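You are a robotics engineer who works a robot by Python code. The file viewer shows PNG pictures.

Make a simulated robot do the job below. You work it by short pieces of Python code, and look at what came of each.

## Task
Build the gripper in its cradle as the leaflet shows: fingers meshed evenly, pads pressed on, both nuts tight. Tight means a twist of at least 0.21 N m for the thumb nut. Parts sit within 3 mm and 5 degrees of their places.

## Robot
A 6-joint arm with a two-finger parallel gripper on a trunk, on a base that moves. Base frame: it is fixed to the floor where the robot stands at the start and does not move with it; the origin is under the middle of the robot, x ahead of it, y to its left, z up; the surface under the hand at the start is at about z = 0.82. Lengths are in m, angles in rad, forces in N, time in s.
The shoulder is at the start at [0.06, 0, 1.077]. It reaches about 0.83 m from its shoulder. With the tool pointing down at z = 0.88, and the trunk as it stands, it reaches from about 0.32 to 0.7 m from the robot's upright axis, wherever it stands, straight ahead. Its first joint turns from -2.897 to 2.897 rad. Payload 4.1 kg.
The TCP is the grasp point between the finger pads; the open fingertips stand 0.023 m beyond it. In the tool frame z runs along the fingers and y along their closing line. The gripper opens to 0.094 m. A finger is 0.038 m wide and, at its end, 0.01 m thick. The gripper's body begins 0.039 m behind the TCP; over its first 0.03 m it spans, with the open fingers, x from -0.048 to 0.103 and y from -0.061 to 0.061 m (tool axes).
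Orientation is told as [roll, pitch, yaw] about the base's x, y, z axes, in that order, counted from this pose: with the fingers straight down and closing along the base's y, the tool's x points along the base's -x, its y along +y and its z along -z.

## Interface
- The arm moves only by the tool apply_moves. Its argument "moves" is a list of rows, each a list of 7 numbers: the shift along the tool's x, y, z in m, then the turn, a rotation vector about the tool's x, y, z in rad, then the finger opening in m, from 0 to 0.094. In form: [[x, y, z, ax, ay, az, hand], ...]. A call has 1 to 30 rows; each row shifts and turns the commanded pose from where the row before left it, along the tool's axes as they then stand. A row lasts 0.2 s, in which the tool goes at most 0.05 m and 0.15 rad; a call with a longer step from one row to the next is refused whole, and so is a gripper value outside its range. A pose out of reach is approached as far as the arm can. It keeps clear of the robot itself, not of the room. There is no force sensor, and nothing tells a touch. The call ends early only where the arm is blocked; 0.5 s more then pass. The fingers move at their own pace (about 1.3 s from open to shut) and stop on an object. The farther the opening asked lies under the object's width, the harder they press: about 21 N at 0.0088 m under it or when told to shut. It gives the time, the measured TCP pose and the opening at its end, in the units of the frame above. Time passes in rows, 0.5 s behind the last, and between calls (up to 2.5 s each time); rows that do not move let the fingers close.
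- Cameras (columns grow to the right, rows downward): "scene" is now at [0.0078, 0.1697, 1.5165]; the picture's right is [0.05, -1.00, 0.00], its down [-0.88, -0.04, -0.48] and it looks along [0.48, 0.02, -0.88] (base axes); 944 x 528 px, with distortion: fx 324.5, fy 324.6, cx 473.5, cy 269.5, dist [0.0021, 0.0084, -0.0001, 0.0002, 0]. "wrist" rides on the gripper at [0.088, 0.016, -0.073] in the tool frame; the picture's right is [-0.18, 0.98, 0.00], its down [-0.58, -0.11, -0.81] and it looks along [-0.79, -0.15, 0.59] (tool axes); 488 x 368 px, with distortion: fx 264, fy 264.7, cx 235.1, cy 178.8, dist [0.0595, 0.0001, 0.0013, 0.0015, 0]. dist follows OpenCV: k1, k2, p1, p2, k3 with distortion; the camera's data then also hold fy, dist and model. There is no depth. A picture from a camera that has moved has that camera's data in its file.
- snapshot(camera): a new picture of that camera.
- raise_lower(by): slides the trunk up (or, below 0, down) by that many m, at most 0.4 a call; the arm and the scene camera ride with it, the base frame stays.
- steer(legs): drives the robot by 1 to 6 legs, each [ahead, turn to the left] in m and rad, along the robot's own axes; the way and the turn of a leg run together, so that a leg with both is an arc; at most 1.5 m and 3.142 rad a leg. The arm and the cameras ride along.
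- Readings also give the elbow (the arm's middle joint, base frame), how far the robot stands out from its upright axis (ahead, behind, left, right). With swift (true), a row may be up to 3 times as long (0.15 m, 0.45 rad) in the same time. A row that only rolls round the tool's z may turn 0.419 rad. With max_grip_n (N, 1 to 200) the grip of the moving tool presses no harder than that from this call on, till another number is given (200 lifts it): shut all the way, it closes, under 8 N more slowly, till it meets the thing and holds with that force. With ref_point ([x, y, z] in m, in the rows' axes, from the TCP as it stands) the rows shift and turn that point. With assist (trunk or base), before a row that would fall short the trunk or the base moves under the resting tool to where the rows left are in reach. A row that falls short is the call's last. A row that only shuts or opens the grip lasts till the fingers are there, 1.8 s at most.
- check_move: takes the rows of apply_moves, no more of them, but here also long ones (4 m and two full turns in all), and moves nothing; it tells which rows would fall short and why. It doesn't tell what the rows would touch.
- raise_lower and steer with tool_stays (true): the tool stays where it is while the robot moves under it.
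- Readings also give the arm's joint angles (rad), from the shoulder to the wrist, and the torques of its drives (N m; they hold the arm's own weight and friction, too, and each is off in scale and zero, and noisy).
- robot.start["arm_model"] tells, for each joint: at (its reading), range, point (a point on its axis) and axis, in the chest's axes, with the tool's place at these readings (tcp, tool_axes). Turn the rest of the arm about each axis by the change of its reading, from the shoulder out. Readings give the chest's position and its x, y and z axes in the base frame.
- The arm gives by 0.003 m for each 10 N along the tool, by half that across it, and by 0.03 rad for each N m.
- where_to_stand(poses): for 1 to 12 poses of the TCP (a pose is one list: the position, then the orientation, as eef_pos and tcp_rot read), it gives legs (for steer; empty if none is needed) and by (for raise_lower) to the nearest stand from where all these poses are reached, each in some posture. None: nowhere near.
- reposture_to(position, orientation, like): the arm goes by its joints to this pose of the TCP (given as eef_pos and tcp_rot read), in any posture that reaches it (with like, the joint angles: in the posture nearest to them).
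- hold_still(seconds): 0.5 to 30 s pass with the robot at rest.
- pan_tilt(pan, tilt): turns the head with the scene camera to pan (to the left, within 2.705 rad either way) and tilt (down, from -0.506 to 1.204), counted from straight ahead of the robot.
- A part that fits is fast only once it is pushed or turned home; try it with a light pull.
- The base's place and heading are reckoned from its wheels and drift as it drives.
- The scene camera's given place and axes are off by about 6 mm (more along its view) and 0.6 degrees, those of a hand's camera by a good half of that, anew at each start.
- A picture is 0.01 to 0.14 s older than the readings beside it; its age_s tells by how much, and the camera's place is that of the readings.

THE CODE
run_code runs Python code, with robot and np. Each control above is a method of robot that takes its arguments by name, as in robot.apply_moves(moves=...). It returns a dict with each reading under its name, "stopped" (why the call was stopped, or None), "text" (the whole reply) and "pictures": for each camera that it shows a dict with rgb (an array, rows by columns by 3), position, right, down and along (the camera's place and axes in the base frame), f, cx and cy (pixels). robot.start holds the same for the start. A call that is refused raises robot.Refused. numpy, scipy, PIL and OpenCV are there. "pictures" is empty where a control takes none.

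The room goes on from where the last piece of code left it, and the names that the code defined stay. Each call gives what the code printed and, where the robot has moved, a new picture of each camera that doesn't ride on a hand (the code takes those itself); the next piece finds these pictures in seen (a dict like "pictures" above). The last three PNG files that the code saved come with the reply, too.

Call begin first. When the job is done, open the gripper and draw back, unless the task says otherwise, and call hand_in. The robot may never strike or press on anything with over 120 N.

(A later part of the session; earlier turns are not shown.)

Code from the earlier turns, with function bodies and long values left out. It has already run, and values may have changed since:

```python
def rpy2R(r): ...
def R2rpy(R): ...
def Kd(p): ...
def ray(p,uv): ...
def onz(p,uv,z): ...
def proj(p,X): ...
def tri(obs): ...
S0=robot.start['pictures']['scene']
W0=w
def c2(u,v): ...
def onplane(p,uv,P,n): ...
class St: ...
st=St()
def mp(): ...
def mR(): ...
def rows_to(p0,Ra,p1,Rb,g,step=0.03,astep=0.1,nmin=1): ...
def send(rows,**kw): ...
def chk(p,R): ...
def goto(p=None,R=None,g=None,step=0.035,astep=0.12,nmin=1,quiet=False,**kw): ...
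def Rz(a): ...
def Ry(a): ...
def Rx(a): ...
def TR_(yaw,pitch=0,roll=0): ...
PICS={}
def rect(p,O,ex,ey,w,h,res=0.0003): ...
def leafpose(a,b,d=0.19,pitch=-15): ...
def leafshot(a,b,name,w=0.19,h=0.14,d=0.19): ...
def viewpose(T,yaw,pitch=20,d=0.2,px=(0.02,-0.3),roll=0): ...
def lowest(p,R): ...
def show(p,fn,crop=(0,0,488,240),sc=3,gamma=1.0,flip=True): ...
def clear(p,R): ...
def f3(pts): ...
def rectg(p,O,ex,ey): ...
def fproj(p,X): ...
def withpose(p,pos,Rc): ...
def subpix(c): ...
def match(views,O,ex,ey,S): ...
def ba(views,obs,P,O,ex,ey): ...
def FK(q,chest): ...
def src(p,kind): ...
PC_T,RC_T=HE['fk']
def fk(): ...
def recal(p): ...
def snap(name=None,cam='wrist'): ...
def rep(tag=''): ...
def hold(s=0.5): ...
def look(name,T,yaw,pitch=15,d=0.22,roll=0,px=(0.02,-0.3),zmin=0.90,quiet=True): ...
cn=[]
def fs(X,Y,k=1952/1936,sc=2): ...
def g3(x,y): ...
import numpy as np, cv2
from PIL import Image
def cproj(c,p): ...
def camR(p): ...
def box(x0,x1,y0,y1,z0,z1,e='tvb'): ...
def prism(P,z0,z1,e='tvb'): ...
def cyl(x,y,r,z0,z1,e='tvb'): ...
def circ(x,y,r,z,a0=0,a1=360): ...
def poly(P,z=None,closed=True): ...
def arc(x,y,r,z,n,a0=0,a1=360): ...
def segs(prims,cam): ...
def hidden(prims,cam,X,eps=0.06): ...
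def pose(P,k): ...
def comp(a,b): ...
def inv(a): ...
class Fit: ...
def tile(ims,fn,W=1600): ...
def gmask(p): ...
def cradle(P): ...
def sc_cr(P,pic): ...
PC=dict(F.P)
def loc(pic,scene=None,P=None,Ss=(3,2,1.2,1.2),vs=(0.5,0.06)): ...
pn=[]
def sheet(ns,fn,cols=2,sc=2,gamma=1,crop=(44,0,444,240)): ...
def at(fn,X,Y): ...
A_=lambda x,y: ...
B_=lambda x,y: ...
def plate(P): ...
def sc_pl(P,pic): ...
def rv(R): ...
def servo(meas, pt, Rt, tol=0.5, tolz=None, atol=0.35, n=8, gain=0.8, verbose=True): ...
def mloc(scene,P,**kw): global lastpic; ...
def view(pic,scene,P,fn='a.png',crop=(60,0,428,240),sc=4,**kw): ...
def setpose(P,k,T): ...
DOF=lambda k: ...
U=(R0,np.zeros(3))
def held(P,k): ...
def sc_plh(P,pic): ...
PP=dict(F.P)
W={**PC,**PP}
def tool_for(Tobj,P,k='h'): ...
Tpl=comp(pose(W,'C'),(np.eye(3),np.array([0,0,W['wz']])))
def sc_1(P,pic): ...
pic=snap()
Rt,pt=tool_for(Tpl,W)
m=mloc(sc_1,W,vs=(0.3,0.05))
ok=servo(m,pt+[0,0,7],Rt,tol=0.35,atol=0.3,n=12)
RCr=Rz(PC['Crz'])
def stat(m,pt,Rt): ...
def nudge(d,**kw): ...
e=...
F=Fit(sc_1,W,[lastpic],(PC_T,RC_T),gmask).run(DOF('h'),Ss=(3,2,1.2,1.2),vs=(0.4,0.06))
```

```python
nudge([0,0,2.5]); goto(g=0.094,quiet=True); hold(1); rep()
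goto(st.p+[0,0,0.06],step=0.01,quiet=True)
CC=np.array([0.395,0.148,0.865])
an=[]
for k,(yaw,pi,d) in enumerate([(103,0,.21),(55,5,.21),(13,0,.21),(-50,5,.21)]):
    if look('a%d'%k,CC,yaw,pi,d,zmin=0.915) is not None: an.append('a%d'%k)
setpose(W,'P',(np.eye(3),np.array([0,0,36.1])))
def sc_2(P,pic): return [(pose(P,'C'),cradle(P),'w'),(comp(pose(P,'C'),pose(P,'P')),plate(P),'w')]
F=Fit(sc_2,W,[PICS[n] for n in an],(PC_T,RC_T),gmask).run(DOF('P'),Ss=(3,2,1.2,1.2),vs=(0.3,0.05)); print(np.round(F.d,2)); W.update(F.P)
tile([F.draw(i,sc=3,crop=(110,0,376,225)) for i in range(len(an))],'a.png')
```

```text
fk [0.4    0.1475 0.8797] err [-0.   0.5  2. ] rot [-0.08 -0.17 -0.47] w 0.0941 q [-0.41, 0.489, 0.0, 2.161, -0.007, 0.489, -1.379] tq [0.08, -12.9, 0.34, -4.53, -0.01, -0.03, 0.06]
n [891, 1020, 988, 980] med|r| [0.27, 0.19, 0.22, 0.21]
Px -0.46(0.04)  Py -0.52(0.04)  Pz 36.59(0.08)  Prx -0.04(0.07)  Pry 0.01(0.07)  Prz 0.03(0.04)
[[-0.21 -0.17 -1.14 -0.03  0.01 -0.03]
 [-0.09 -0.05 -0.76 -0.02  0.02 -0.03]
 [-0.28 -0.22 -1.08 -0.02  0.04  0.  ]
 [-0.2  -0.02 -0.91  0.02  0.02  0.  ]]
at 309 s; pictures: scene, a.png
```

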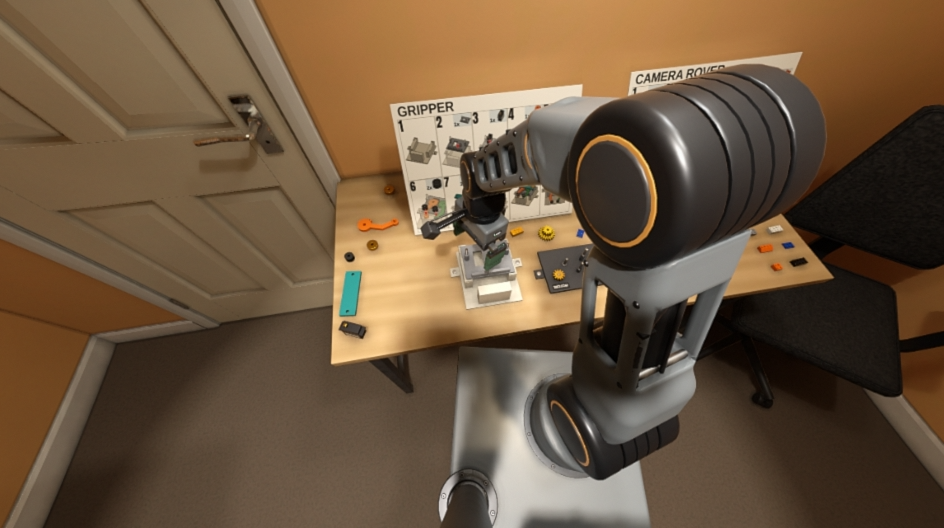

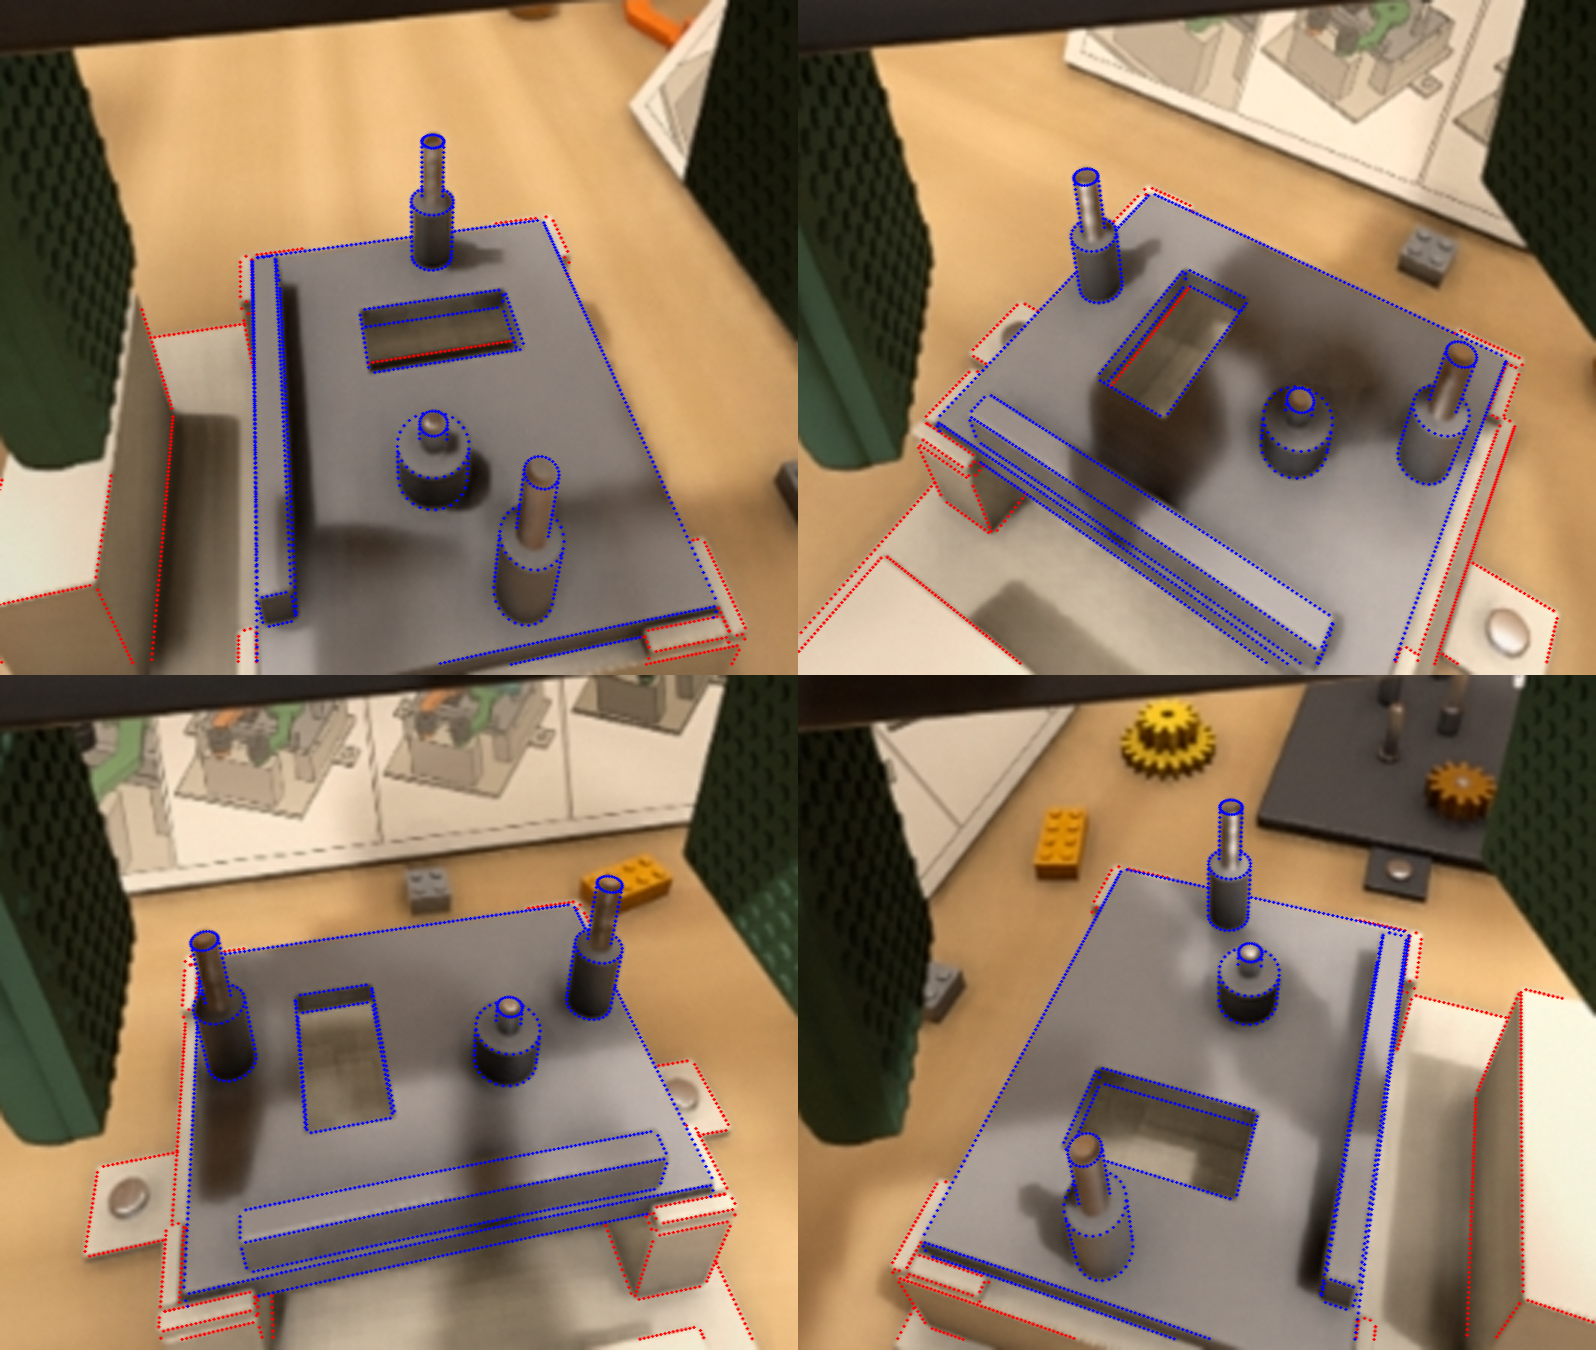

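```python
print([ (n,PICS[n]['rd']['chest position'],PICS[n]['rd']['robot x, y, heading']) for n in ('c0','cr3','pl3','a0','a3')])
def sc_all(P,pic):
    s=pic.get('stage')
    if s==0: return [(pose(P,'C'),cradle(P),'w')]
    if s==1: return [(pose(P,'Q'),plate(P),'w')]
    return sc_2(P,pic)
for n in ['c0','c1']+cn: PICS[n]['stage']=0
for n in ['p0']+pn+['plg']: PICS[n]['stage']=1
W.update(Qx=PP['Px'],Qy=PP['Py'],Qz=PP['Pz'],Qrz=PP['Prz'])
alln=['c0','c1']+cn+['p0']+pn+['plg']+an
dimsC=['tz','bz','b0','b1','bw','k0','k1','kw','kz','wx','wi','wo','wz','px','py','li','lx','lz','e0','e1','ew','ez']
dimsP=['pa','pb','pt','w0','w1','wy0','wy1','r0','r1','rw','rz','sx','sy','sR','sr','sz','sZ','vx','vy','vR','vr','vz','vZ']
F=Fit(sc_all,W,[PICS[n] for n in alln],(PC_T,RC_T),gmask).run(['Cx','Cy','Crz','Qx','Qy','Qz','Qrz','Px','Py','Pz','Prz']+dimsC+dimsP+['Hx','Hy','Hz','Hrx','Hry','Hrz'],Ss=(2,1.5,1.2),vs=(0.3,0.05),prior=dict(Hx=.3,Hy=.1,Hz=.4,Hrx=.05,Hry=.05,Hrz=.05))
for n,d in zip(alln,F.d): print(n,np.round(d,2))
```

```text
[('c0', [0.0004, 0.0006, 1.0767], [-0.0035, -0.0018, 0.001]), ('cr3', [0.0004, 0.0006, 1.0767], [-0.0035, -0.0018, 0.001]), ('pl3', [0.0004, 0.0007, 1.0767], [-0.0035, -0.0018, 0.001]), ('a0', [0.0004, 0.0001, 1.0779], [-0.0035, -0.0018, 0.001]), ('a3', [0.0004, 0.0001, 1.0779], [-0.0035, -0.0018, 0.001])]
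n [597, 585, 675, 611, 524, 679, 696, 684, 595, 587, 671, 629, 721, 766, 576, 628, 613, 639, 682, 886, 1022, 986, 980] med|r| [0.22, 0.14, 0.19, 0.18, 0.2, 0.2, 0.16, 0.2, 0.15, 0.19, 0.26, 0.2, 0.18, 0.26, 0.15, 0.18, 0.29, 0.22, 0.16, 0.25, 0.18, 0.2, 0.21]
Cx 400.65(0.10)  Cy 149.52(0.09)  Crz 12.99(0.05)  Qx 320.35(0.11)  Qy 320.12(0.11)  Qz 820.20(0.42)  Qrz -70.97(0.05)  Px -0.40(0.05)  Py -0.54(0.04)  Pz 36.92(0.44)  Prz 0.04(0.04)  tz 0.06(0.62)  bz 4.96(0.48)  b0 -100.18(0.21)  b1 54.11(0.12)  bw 65.60(0.13)  k0 -94.35(0.18)  k1 -72.78(0.14)  kw 35.77(0.08)  kz 56.01(0.41)  wx 48.81(0.10)  wi 42.30(0.08)  wo 60.39(0.11)  wz 35.27(0.44)  px 45.41(0.10)  py 56.77(0.12)  li 42.29(0.12)  lx 28.90(0.11)  lz 40.57(0.43)  e0 -12.26(0.09)  e1 11.18(0.11)  ew 87.75(0.19)  ez 3.69(0.50)  pa 44.53(0.09)  pb 56.02(0.11)  pt 7.31(0.07)  w0 -15.87(0.07)  w1 25.07(0.08)  wy0 9.59(0.05)  wy1 30.47(0.07)  r0 -43.21(0.09)  r1 -36.90(0.08)  rw 43.71(0.10)  rz 19.13(0.10)  sx 7.58(0.04)  sy 47.09(0.09)  sR 5.85(0.02)  sr 2.91(0.02)  sz 28.61(0.13)  sZ 49.49(0.16)  vx -5.44(0.04)  vy -20.03(0.06)  vR 7.80(0.04)  vr 3.06(0.05)  vz 19.59(0.14)  vZ 26.99(0.17)  Hx -0.03(0.21)  Hy -0.05(0.08)  Hz 0.18(0.33)  Hrx -0.02(0.02)  Hry -0.01(0.02)  Hrz 0.01(0.04)
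c0 [ 0.37  0.21  0.4   0.04 -0.04  0.04]
c1 [-0.22  0.03  0.55  0.01 -0.01 -0.01]
cr0 [-0.02 -0.35  0.13 -0.02 -0.02  0.  ]
cr1 [-0.15 -0.3  -0.17  0.    0.03  0.02]
cr2 [ 0.29 -0.16  0.39 -0.02 -0.01  0.02]
cr3 [ 0.13  0.06  0.35  0.03 -0.01  0.03]
cr4 [ 0.21  0.32  0.4   0.04 -0.03 -0.03]
cr5 [-0.26  0.19 -0.06 -0.01  0.03 -0.01]
cr6 [ 0.06  0.11  0.26  0.   -0.01 -0.01]
cr7 [ 0.07  0.15  0.23  0.   -0.   -0.01]
p0 [-0.52 -0.16 -0.35 -0.02  0.03  0.01]
pl0 [ 0.03  0.2   0.22  0.01 -0.02 -0.02]
pl1 [ 0.19  0.04  0.27  0.02 -0.01 -0.03]
pl2 [-0.07  0.36 -0.13  0.   -0.01 -0.01]
pl3 [ 0.16  0.11 -0.03  0.   -0.02 -0.01]
pl4 [ 0.25  0.07  0.1  -0.02 -0.04  0.02]
pl5 [ 0.31  0.23  0.35  0.   -0.01  0.02]
pl6 [-0.39 -0.35  0.06 -0.03  0.01 -0.  ]
plg [ 0.05 -0.49 -0.5  -0.01  0.02  0.02]
a0 [-0.15 -0.13 -0.78 -0.01  0.02 -0.03]
a1 [-0.03  0.03 -0.42 -0.01  0.01 -0.03]
a2 [-0.21 -0.18 -0.72 -0.02  0.03  0.01]
a3 [-0.1   0.02 -0.57  0.01  0.03  0.01]
at 309 s; pictures: none, as the robot has not moved
```

```python
print([PICS[n]['rd']['trunk travel left (down, up)'] for n in ('c0','a0')])
def chest(rd):
    dz=0.083-rd['trunk travel left (down, up)'][1] if rd else 0
    return [0.0004,0.0006,1.0767+(dz if abs(dz)>0.0025 else 0)]
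def fk(): return FK(st.last['joint angles'],chest(st.last))
def recal(p):
    tp,tR=FK(p['q'],chest(p.get('rd')))
    p['fp'],p['fR']=tp,tR
    Rc=tR@RC_T; p['position']=tp+tR@PC_T; p['right'],p['down'],p['along']=Rc[:,0],Rc[:,1],Rc[:,2]; return p
for p in PICS.values(): recal(p)
F=Fit(sc_all,W,[PICS[n] for n in alln],(PC_T,RC_T),gmask).run(['Cx','Cy','Crz','Qx','Qy','Qz','Qrz','Px','Py','Pz','Prz']+dimsC+dimsP,Ss=(2,1.5,1.2),vs=(0.3,0.05))
print(np.round(F.d[-4:],2)); W.update(F.P)
SV=np.array([0.215,0.437,0.84])
sn=[]
goto([0.35,0.2,0.98],TR_(-10,0),quiet=True)
for k,(yaw,pi,d) in enumerate([(-20,0,.19),(35,0,.19),(90,15,.18),(145,0,.19),(200,0,.19)]):
    if look('sv%d'%k,SV,yaw,pi,d,zmin=0.885) is not None: sn.append('sv%d'%k)
sheet(sn,'a.png',cols=3,sc=4,gamma=0.6,crop=(175,25,305,175))
```

```text
[[-0.507, 0.083], [-0.507, 0.083]]
n [597, 583, 672, 611, 526, 680, 692, 684, 591, 590, 671, 658, 721, 767, 576, 629, 611, 638, 680, 897, 1024, 990, 989] med|r| [0.23, 0.14, 0.18, 0.18, 0.21, 0.2, 0.16, 0.21, 0.14, 0.18, 0.26, 0.2, 0.17, 0.26, 0.15, 0.18, 0.3, 0.21, 0.16, 0.24, 0.18, 0.19, 0.21]
Cx 400.69(0.10)  Cy 149.53(0.09)  Crz 13.01(0.02)  Qx 320.34(0.11)  Qy 320.12(0.11)  Qz 820.41(0.18)  Qrz -70.96(0.03)  Px -0.47(0.05)  Py -0.53(0.04)  Pz 36.50(0.18)  Prz 0.03(0.04)  tz -0.21(0.45)  bz 4.60(0.19)  b0 -100.29(0.11)  b1 54.20(0.07)  bw 65.67(0.06)  k0 -94.44(0.08)  k1 -72.85(0.06)  kw 35.81(0.05)  kz 55.72(0.16)  wx 48.86(0.05)  wi 42.34(0.04)  wo 60.44(0.04)  wz 35.00(0.17)  px 45.48(0.05)  py 56.83(0.06)  li 42.32(0.10)  lx 28.88(0.10)  lz 40.28(0.16)  e0 -12.29(0.09)  e1 11.18(0.11)  ew 87.82(0.10)  ez 3.32(0.24)  pa 44.52(0.04)  pb 56.02(0.04)  pt 7.30(0.07)  w0 -15.87(0.07)  w1 25.07(0.06)  wy0 9.58(0.05)  wy1 30.46(0.05)  r0 -43.20(0.04)  r1 -36.90(0.04)  rw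 43.71(0.06)  rz 19.14(0.09)  sx 7.58(0.03)  sy 47.08(0.04)  sR 5.85(0.02)  sr 2.91(0.02)  sz 28.63(0.12)  sZ 49.51(0.12)  vx -5.44(0.04)  vy -20.03(0.05)  vR 7.80(0.03)  vr 3.05(0.05)  vz 19.59(0.14)  vZ 27.00(0.16)
[[-0.17 -0.08 -0.26  0.01  0.03 -0.03]
 [-0.01  0.03  0.13  0.01  0.01 -0.04]
 [-0.16 -0.18 -0.19 -0.01  0.02  0.  ]
 [-0.13 -0.02  0.03  0.    0.03  0.02]]
at 328 s; pictures: scene, a.png
```

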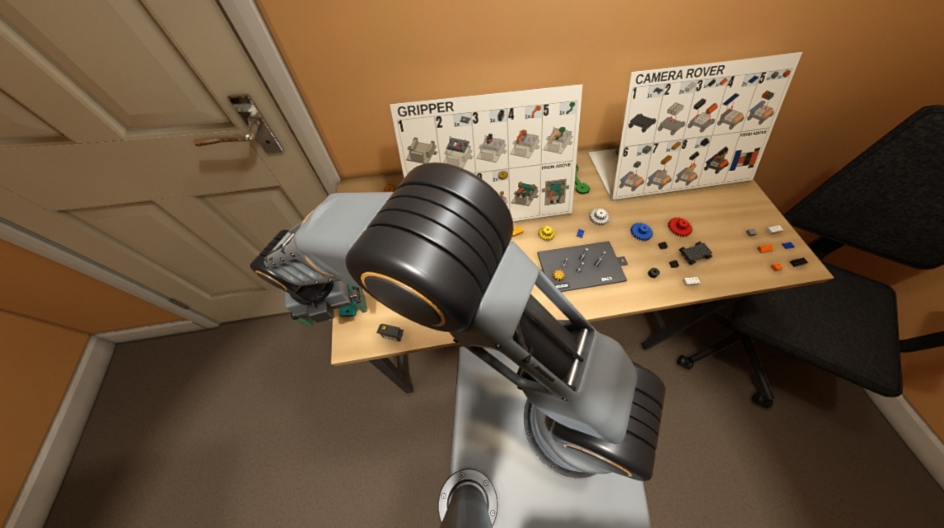

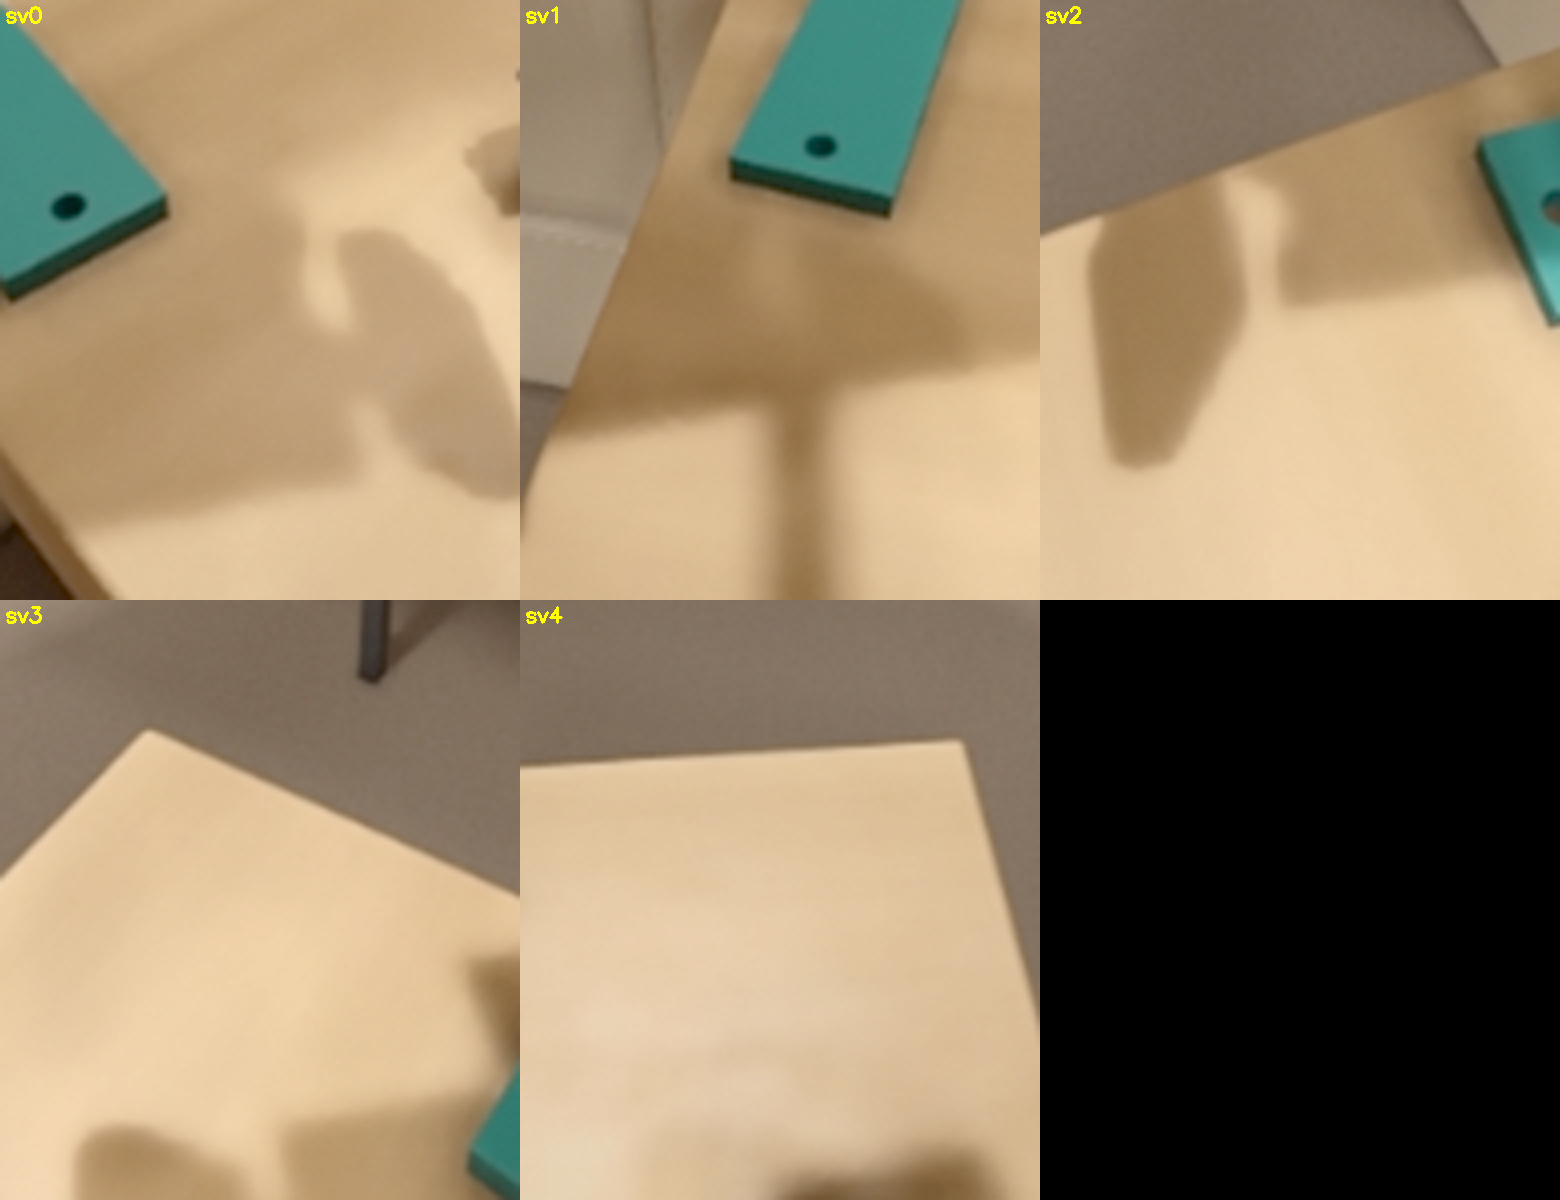

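```python
for n in sn: print(n,PICS[n]['fp'],lowest(PICS[n]['fp'],PICS[n]['fR']),PICS[n]['q'],PICS[n]['rd']['time'])
sheet(sn,'b.png',cols=3,sc=1,crop=(0,0,488,240))
S1=seen['scene']
Image.fromarray(np.hstack([cv2.resize(p['rgb'][230:380,310:470],None,fx=5,fy=5,interpolation=cv2.INTER_CUBIC) for p in (S0,S1)])).save('c.png')
print(onz(S0,(352,328),0.85),onz(S1,(390,331),0.85))
```

```text
sv0 [0.1926 0.4479 0.9193] 0.896 [-1.286, 0.602, 0.0, 1.772, -0.01, 0.768, 1.648] 314.1
sv1 [0.1968 0.4267 0.9189] 0.895 [-1.264, 0.557, 0.0, 1.854, -0.012, 0.731, 0.672] 317.4
sv2 [0.2192 0.4408 0.9125] 0.885 [-1.255, 0.742, 0.0, 1.564, -0.091, 1.089, -0.255] 320.8
sv3 [0.2389 0.4268 0.9188] 0.896 [-1.176, 0.592, 0.0, 1.792, -0.007, 0.757, -1.34] 324.2
sv4 [0.2411 0.4476 0.9192] 0.896 [-1.189, 0.641, 0.0, 1.702, -0.009, 0.799, -2.286] 327.5
[0.2183 0.4386 0.85  ] [0.2155 0.3568 0.85  ]
at 328 s; pictures: b.png, c.png
```

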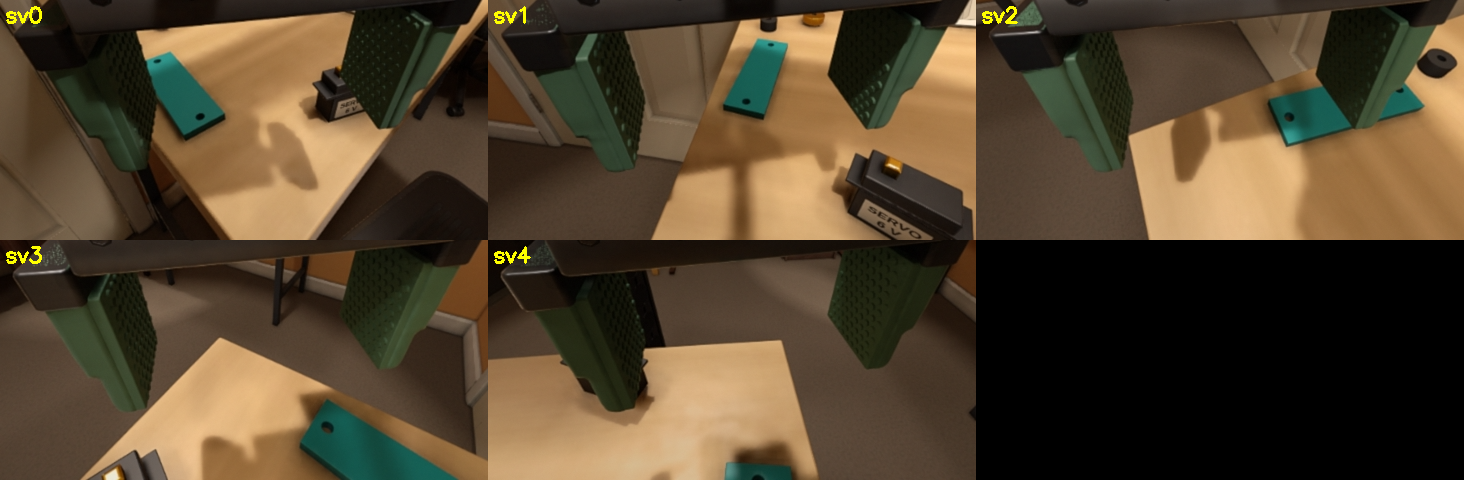

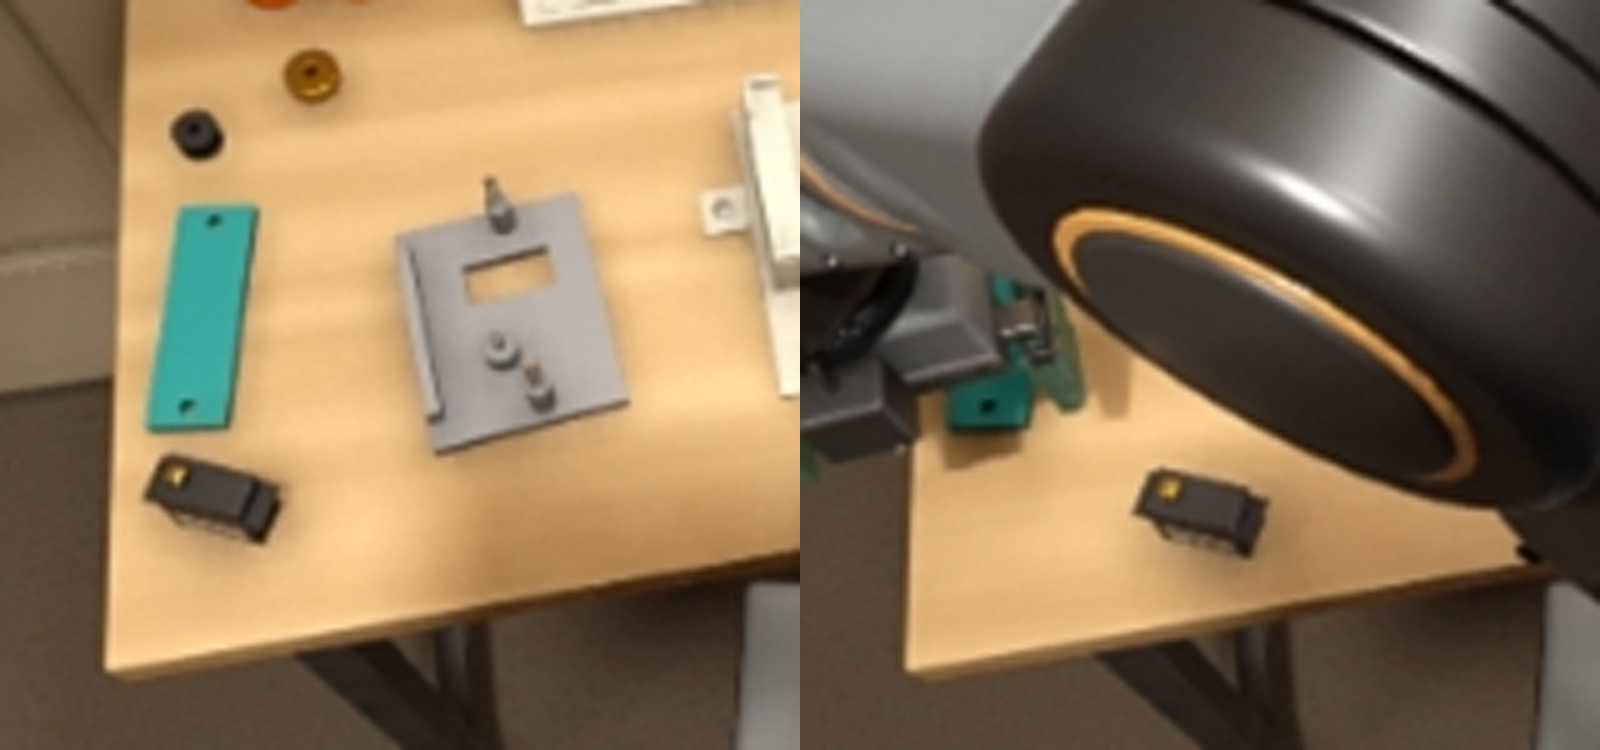

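```python
SV=np.array([0.2155,0.3568,0.845])
sn=[]
for k,(yaw,pi,d) in enumerate([(200,0,.19),(145,0,.19),(90,15,.185),(35,0,.19),(-20,0,.19),(-75,0,.19)]):
    if look('sv%d'%k,SV,yaw,pi,d,zmin=0.888) is not None: sn.append('sv%d'%k)
sheet(sn,'a.png',cols=3,sc=4,gamma=0.6,crop=(175,25,305,175))
```

```text
at 347 s; pictures: scene, a.png
```

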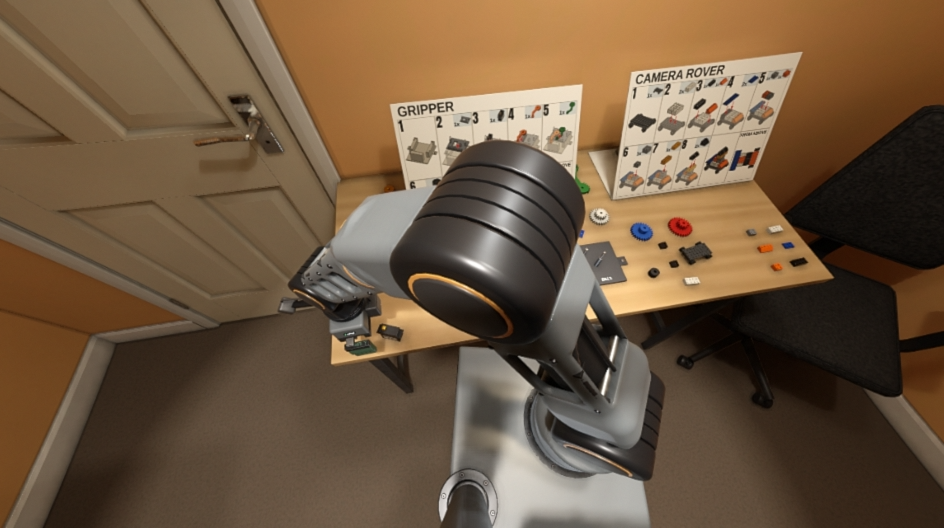

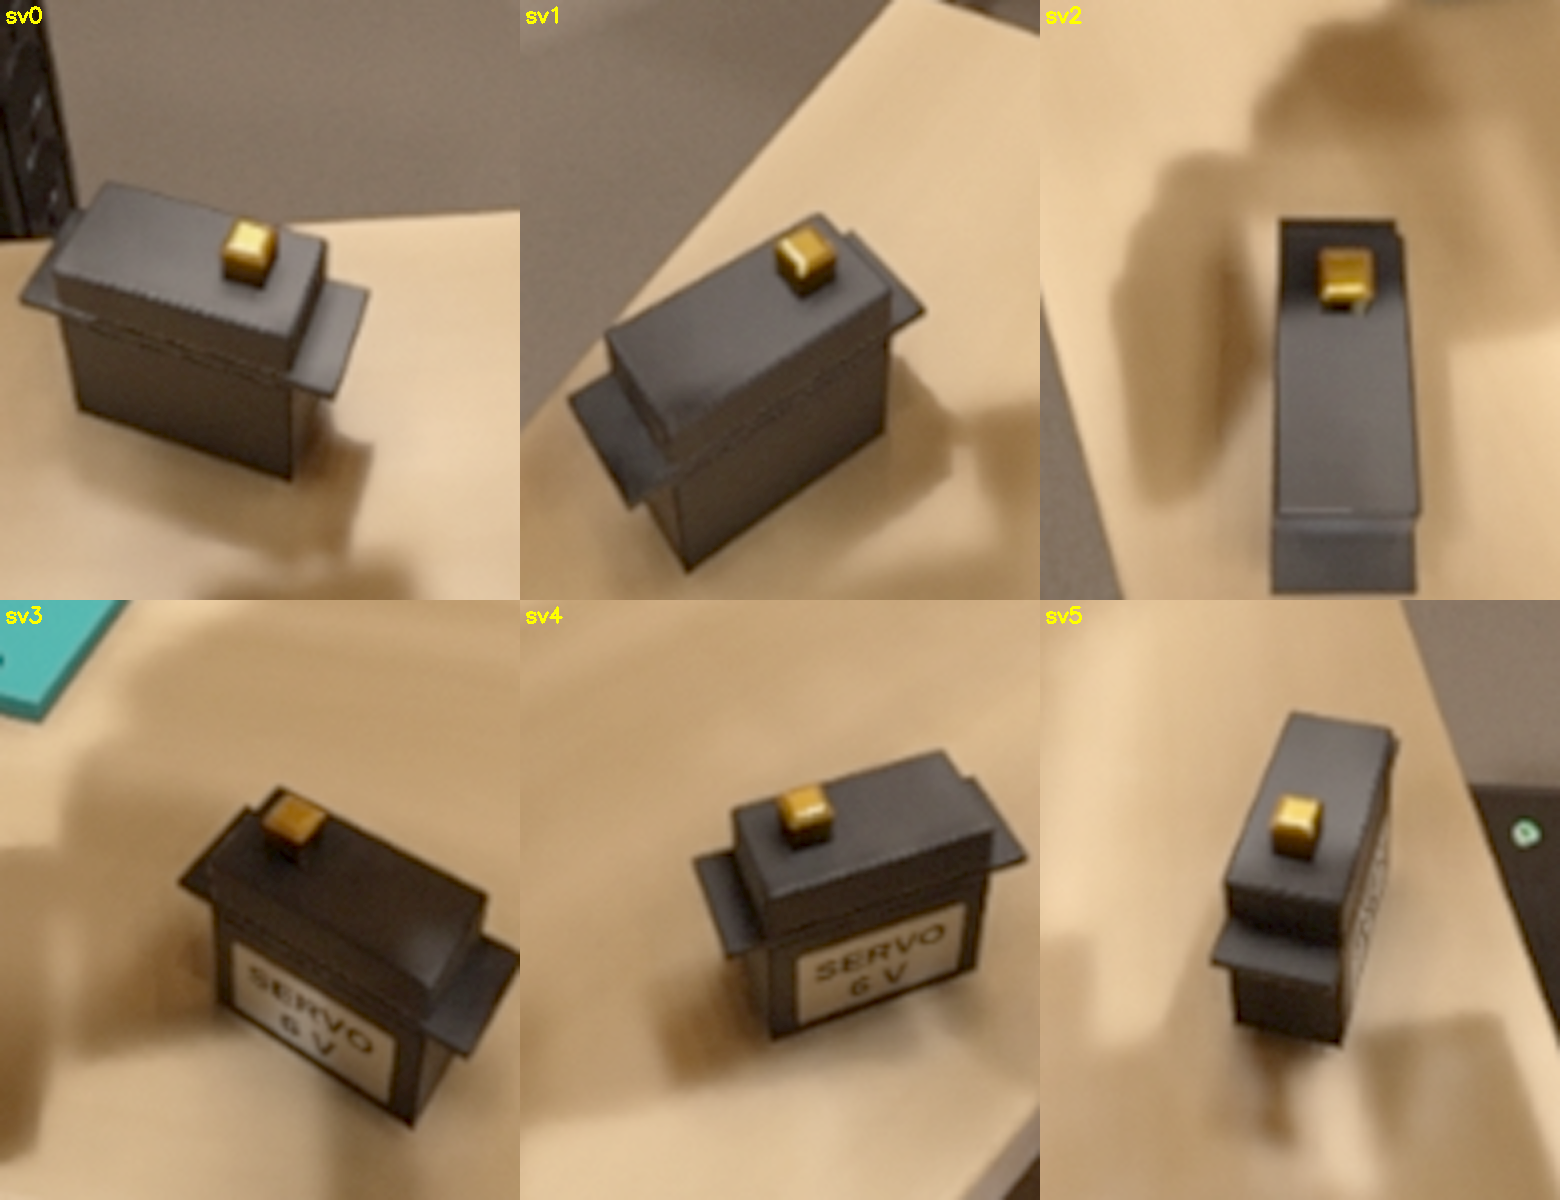

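```python
pts=dict(tFL=[A_(293,333),A_(890,290),A_(1402,238),A_(279,787),A_(1227,880)],tFR=[A_(327,240),A_(820,213),A_(1280,238),A_(1340,900)],tBL=[A_(53,268),A_(668,440),A_(1420,513),A_(487,895),A_(942,751),A_(1293,712)],tBR=[A_(108,181),A_(607,331),A_(1275,513),A_(993,828),A_(1391,728)],
 fFL=[A_(334,393),A_(927,308),A_(694,860)],fBR=[A_(568,399),A_(1026,858)],bFL=[A_(292,481),A_(886,432)],bBR=[A_(413,1128),A_(976,968)],sh=[A_(250,236),A_(806,248),A_(1345,268),A_(294,817),A_(805,800),A_(1297,812)])
Q={}
for k,o in pts.items():
    X,e=tri(o); Q[k]=X; print(k,X,np.abs(e).max())
C0=np.mean([Q[k] for k in('tBL','tBR','tFL','tFR')],0)
d=Q['tBL']+Q['tBR']-Q['tFL']-Q['tFR']; yaw0=np.degrees(np.arctan2(d[1],d[0])); print(C0,yaw0)
for k in Q: print(k,np.round(Rz(yaw0).T@(Q[k]-[C0[0],C0[1],0.82])*1e3,1))
def sq(x,y,h,a):
    return [(x+h*2**.5*np.cos(np.radians(a+45+90*k)),y+h*2**.5*np.sin(np.radians(a+45+90*k))) for k in range(4)]
def servo_m(P):
    return [box(-P['Sa'],P['Sa'],-P['Sb'],P['Sb'],0,P['Sf0'],'vb'),box(-P['Sa'],P['Sa'],-P['Sb'],P['Sb'],P['Sf1'],P['Sh'],'tv'),
      box(P['Sa'],P['Sf'],-P['Sb'],P['Sb'],P['Sf0'],P['Sf1'],'tb'),box(-P['Sa'],-P['Sf'],-P['Sb'],P['Sb'],P['Sf0'],P['Sf1'],'tb'),box(-P['Sa'],P['Sa'],-P['Sb'],P['Sb'],P['Sf0'],P['Sf1'],''),
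      prism(sq(P['Sqx'],P['Sqy'],P['Sqh'],P['Sqa']),P['Sh'],P['SqZ'])]
W.update(Sx=C0[0]*1e3,Sy=C0[1]*1e3,Sz=820.,Srz=yaw0,Sa=20.,Sb=10.,Sh=C0[2]*1e3-820,Sf=27.,Sf1=Q['fFL'][2]*1e3-820,Sf0=Q['fFL'][2]*1e3-822,Sqx=-10.,Sqy=0.,Sqh=3.5,Sqa=0.,SqZ=Q['sh'][2]*1e3-821)
def sc_sv(P,pic): return [(pose(P,'S'),servo_m(P),'w')]
F=Fit(sc_sv,W,[PICS[n] for n in sn],(PC_T,RC_T),gmask).run([k for k in W if k[0]=='S'],Ss=(3,2,2,1.5,1.2,1.2),vs=(0.3,0.05),prior=dict(Sqa=10)); W.update(F.P)
tile([F.draw(i,sc=4,gamma=0.6,crop=(175,25,305,175)) for i in range(6)],'a.png')
```

```text
tFL [0.2322 0.3646 0.8595] 1.4
tFR [0.2141 0.3678 0.8597] 0.8
tBL [0.2255 0.3263 0.8589] 1.2
tBR [0.2069 0.33   0.8595] 0.8
fFL [0.2337 0.3718 0.8495] 0.8
fBR [0.2051 0.3227 0.849 ] 0.1
bFL [0.2328 0.3652 0.821 ] 0.4
bBR [0.2068 0.3289 0.8206] 0.5
sh [0.2215 0.3571 0.8672] 1.2
[0.2197 0.3472 0.8594] -100.31441544052534
tFL [-19.4   9.2  39.5]
tFR [-19.3  -9.2  39.7]
tBL [19.5  9.5 38.9]
tBR [19.2 -9.5 39.5]
fFL [-26.7   9.4  29.5]
fBR [26.6 -9.9 29. ]
bFL [-20.1   9.7   1. ]
bBR [20.3 -9.4  0.6]
sh [-10.1   0.   47.2]
n [190, 197, 199, 164, 178, 153] med|r| [0.32, 0.24, 0.27, 0.27, 0.24, 0.33]
Sx 219.68(0.14)  Sy 347.15(0.14)  Sz 820.30(0.30)  Srz -100.40(0.12)  Sa 19.68(0.06)  Sb 9.75(0.04)  Sh 39.39(0.18)  Sf 26.96(0.06)  Sf1 29.41(0.20)  Sf0 27.87(0.28)  Sqx -10.25(0.11)  Sqy 0.07(0.11)  Sqh 3.29(0.07)  Sqa 0.58(2.33)  SqZ 46.63(0.28)
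at 347 s; pictures: a.png
```

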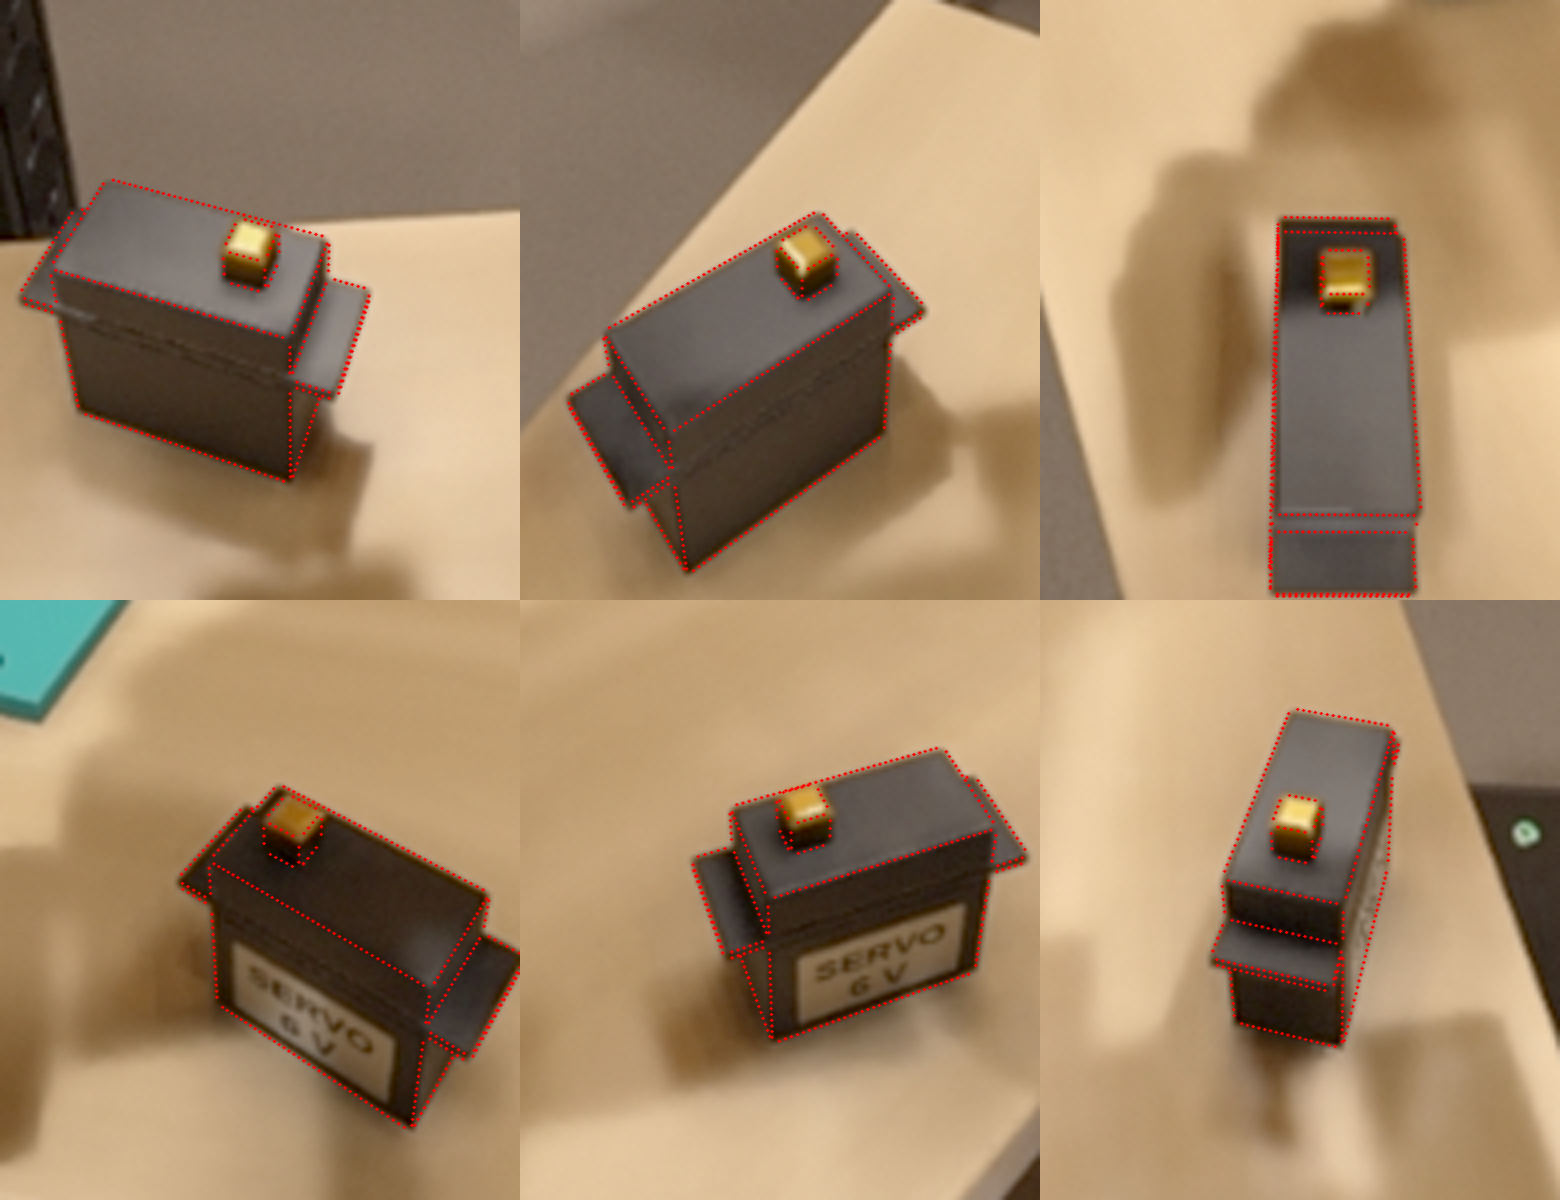

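```python
for nm,uvs in (('left',[(440,503),(408,510),(380,513),(355,505),(305,420),(270,408),(135,215),(265,175),(298,175)]),('right',[(1137,387),(1165,383),(1195,375),(1240,290),(1275,265),(1375,80)])):
    for uv in uvs:
        K,d_=Kd(W0); n=cv2.undistortPoints(f3([uv]).reshape(-1,1,2),K,d_).ravel(); v=RC_T@np.r_[n,1]; t=(0.018-PC_T[0])/v[0]; print(nm,uv,np.round((PC_T+v*t)*1e3,1))
def sc_held(mod):
    return lambda P,pic:[(held(P,'h'),mod(P),'t')]
def approach(scene,pg,Rg,g,above=(20,8),tol=0.6,Ss=(3,2,1.2,1.2),vs=(0.5,0.06)):
    m=mloc(scene,W,Ss=Ss,vs=vs)
    goto((pg+[0,0,above[0]])*1e-3,Rg,g=g,step=0.02,quiet=True);hold(1)
    for a in above:
        goto(st.p+[0,0,(pg[2]+a-m()[1][2])*1e-3],step=0.005,quiet=True);hold(.5)
        servo(m,pg+[0,0,a],Rg,tol=tol*1.3,tolz=1.2,atol=0.45,n=5)
    return m
def descend(m,pg,Rg,tol=0.6,tolz=0.6):
    goto(st.p+[0,0,(pg[2]+1.0-m()[1][2])*1e-3],step=0.003,quiet=True);hold(.5)
    return servo(m,pg,Rg,tol=tol,tolz=tolz,atol=0.45,n=6)
hS=(Rz(-90),np.array([3.,0,-54.5]))
Rg,pg=comp(pose(W,'S'),inv(comp(U,hS))); print(pg,np.degrees(R2rpy(Rg)))
goto([0.21,0.36,0.93],Rg,g=0.06,quiet=True)
m=approach(sc_sv,pg,Rg,0.06,above=(25,12))
view(lastpic,sc_sv,W,gamma=0.7)
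```

```text
left (440, 503) [18.  48.2 22.8]
left (408, 510) [18.  52.  23.1]
left (380, 513) [18.  55.2 22.6]
left (355, 505) [18.  57.4 20.1]
left (305, 420) [18.  57.8  3.4]
left (270, 408) [18.  60.3  0.6]
left (135, 215) [ 18.   61.8 -26.3]
left (265, 175) [ 18.   50.8 -29.1]
left (298, 175) [ 18.   48.3 -28.8]
right (1137, 387) [ 18.  -48.9  22.8]
right (1165, 383) [ 18.  -53.2  22.9]
right (1195, 375) [ 18.  -57.6  22. ]
right (1240, 290) [ 18.  -58.2   5. ]
right (1275, 265) [ 18.  -61.5   1.1]
right (1375, 80) [ 18.  -61.7 -26.1]
[216.729  347.6932 874.798 ] [  0.       0.     -10.4004]
 servo 0 err [-0.35 -2.04  0.28] [0.1  0.18 0.49] cmd-true [-0.3 -2.  -0.5]
 servo 2 err [-0.27  0.07  0.46] [ 0.12  0.23 -0.11] cmd-true [-0.8 -2.8 -0.4]
 servo 0 err [-1.63 -0.2  -0.17] [ 0.06  0.24 -0.12] cmd-true [-2.1 -3.1 -0.5]
 servo 5 err [ 0.86 -0.81  0.58] [ 0.16  0.19 -0.07] cmd-true [-1.4 -2.5 -0.6]
at 360 s; pictures: scene, a.png
```

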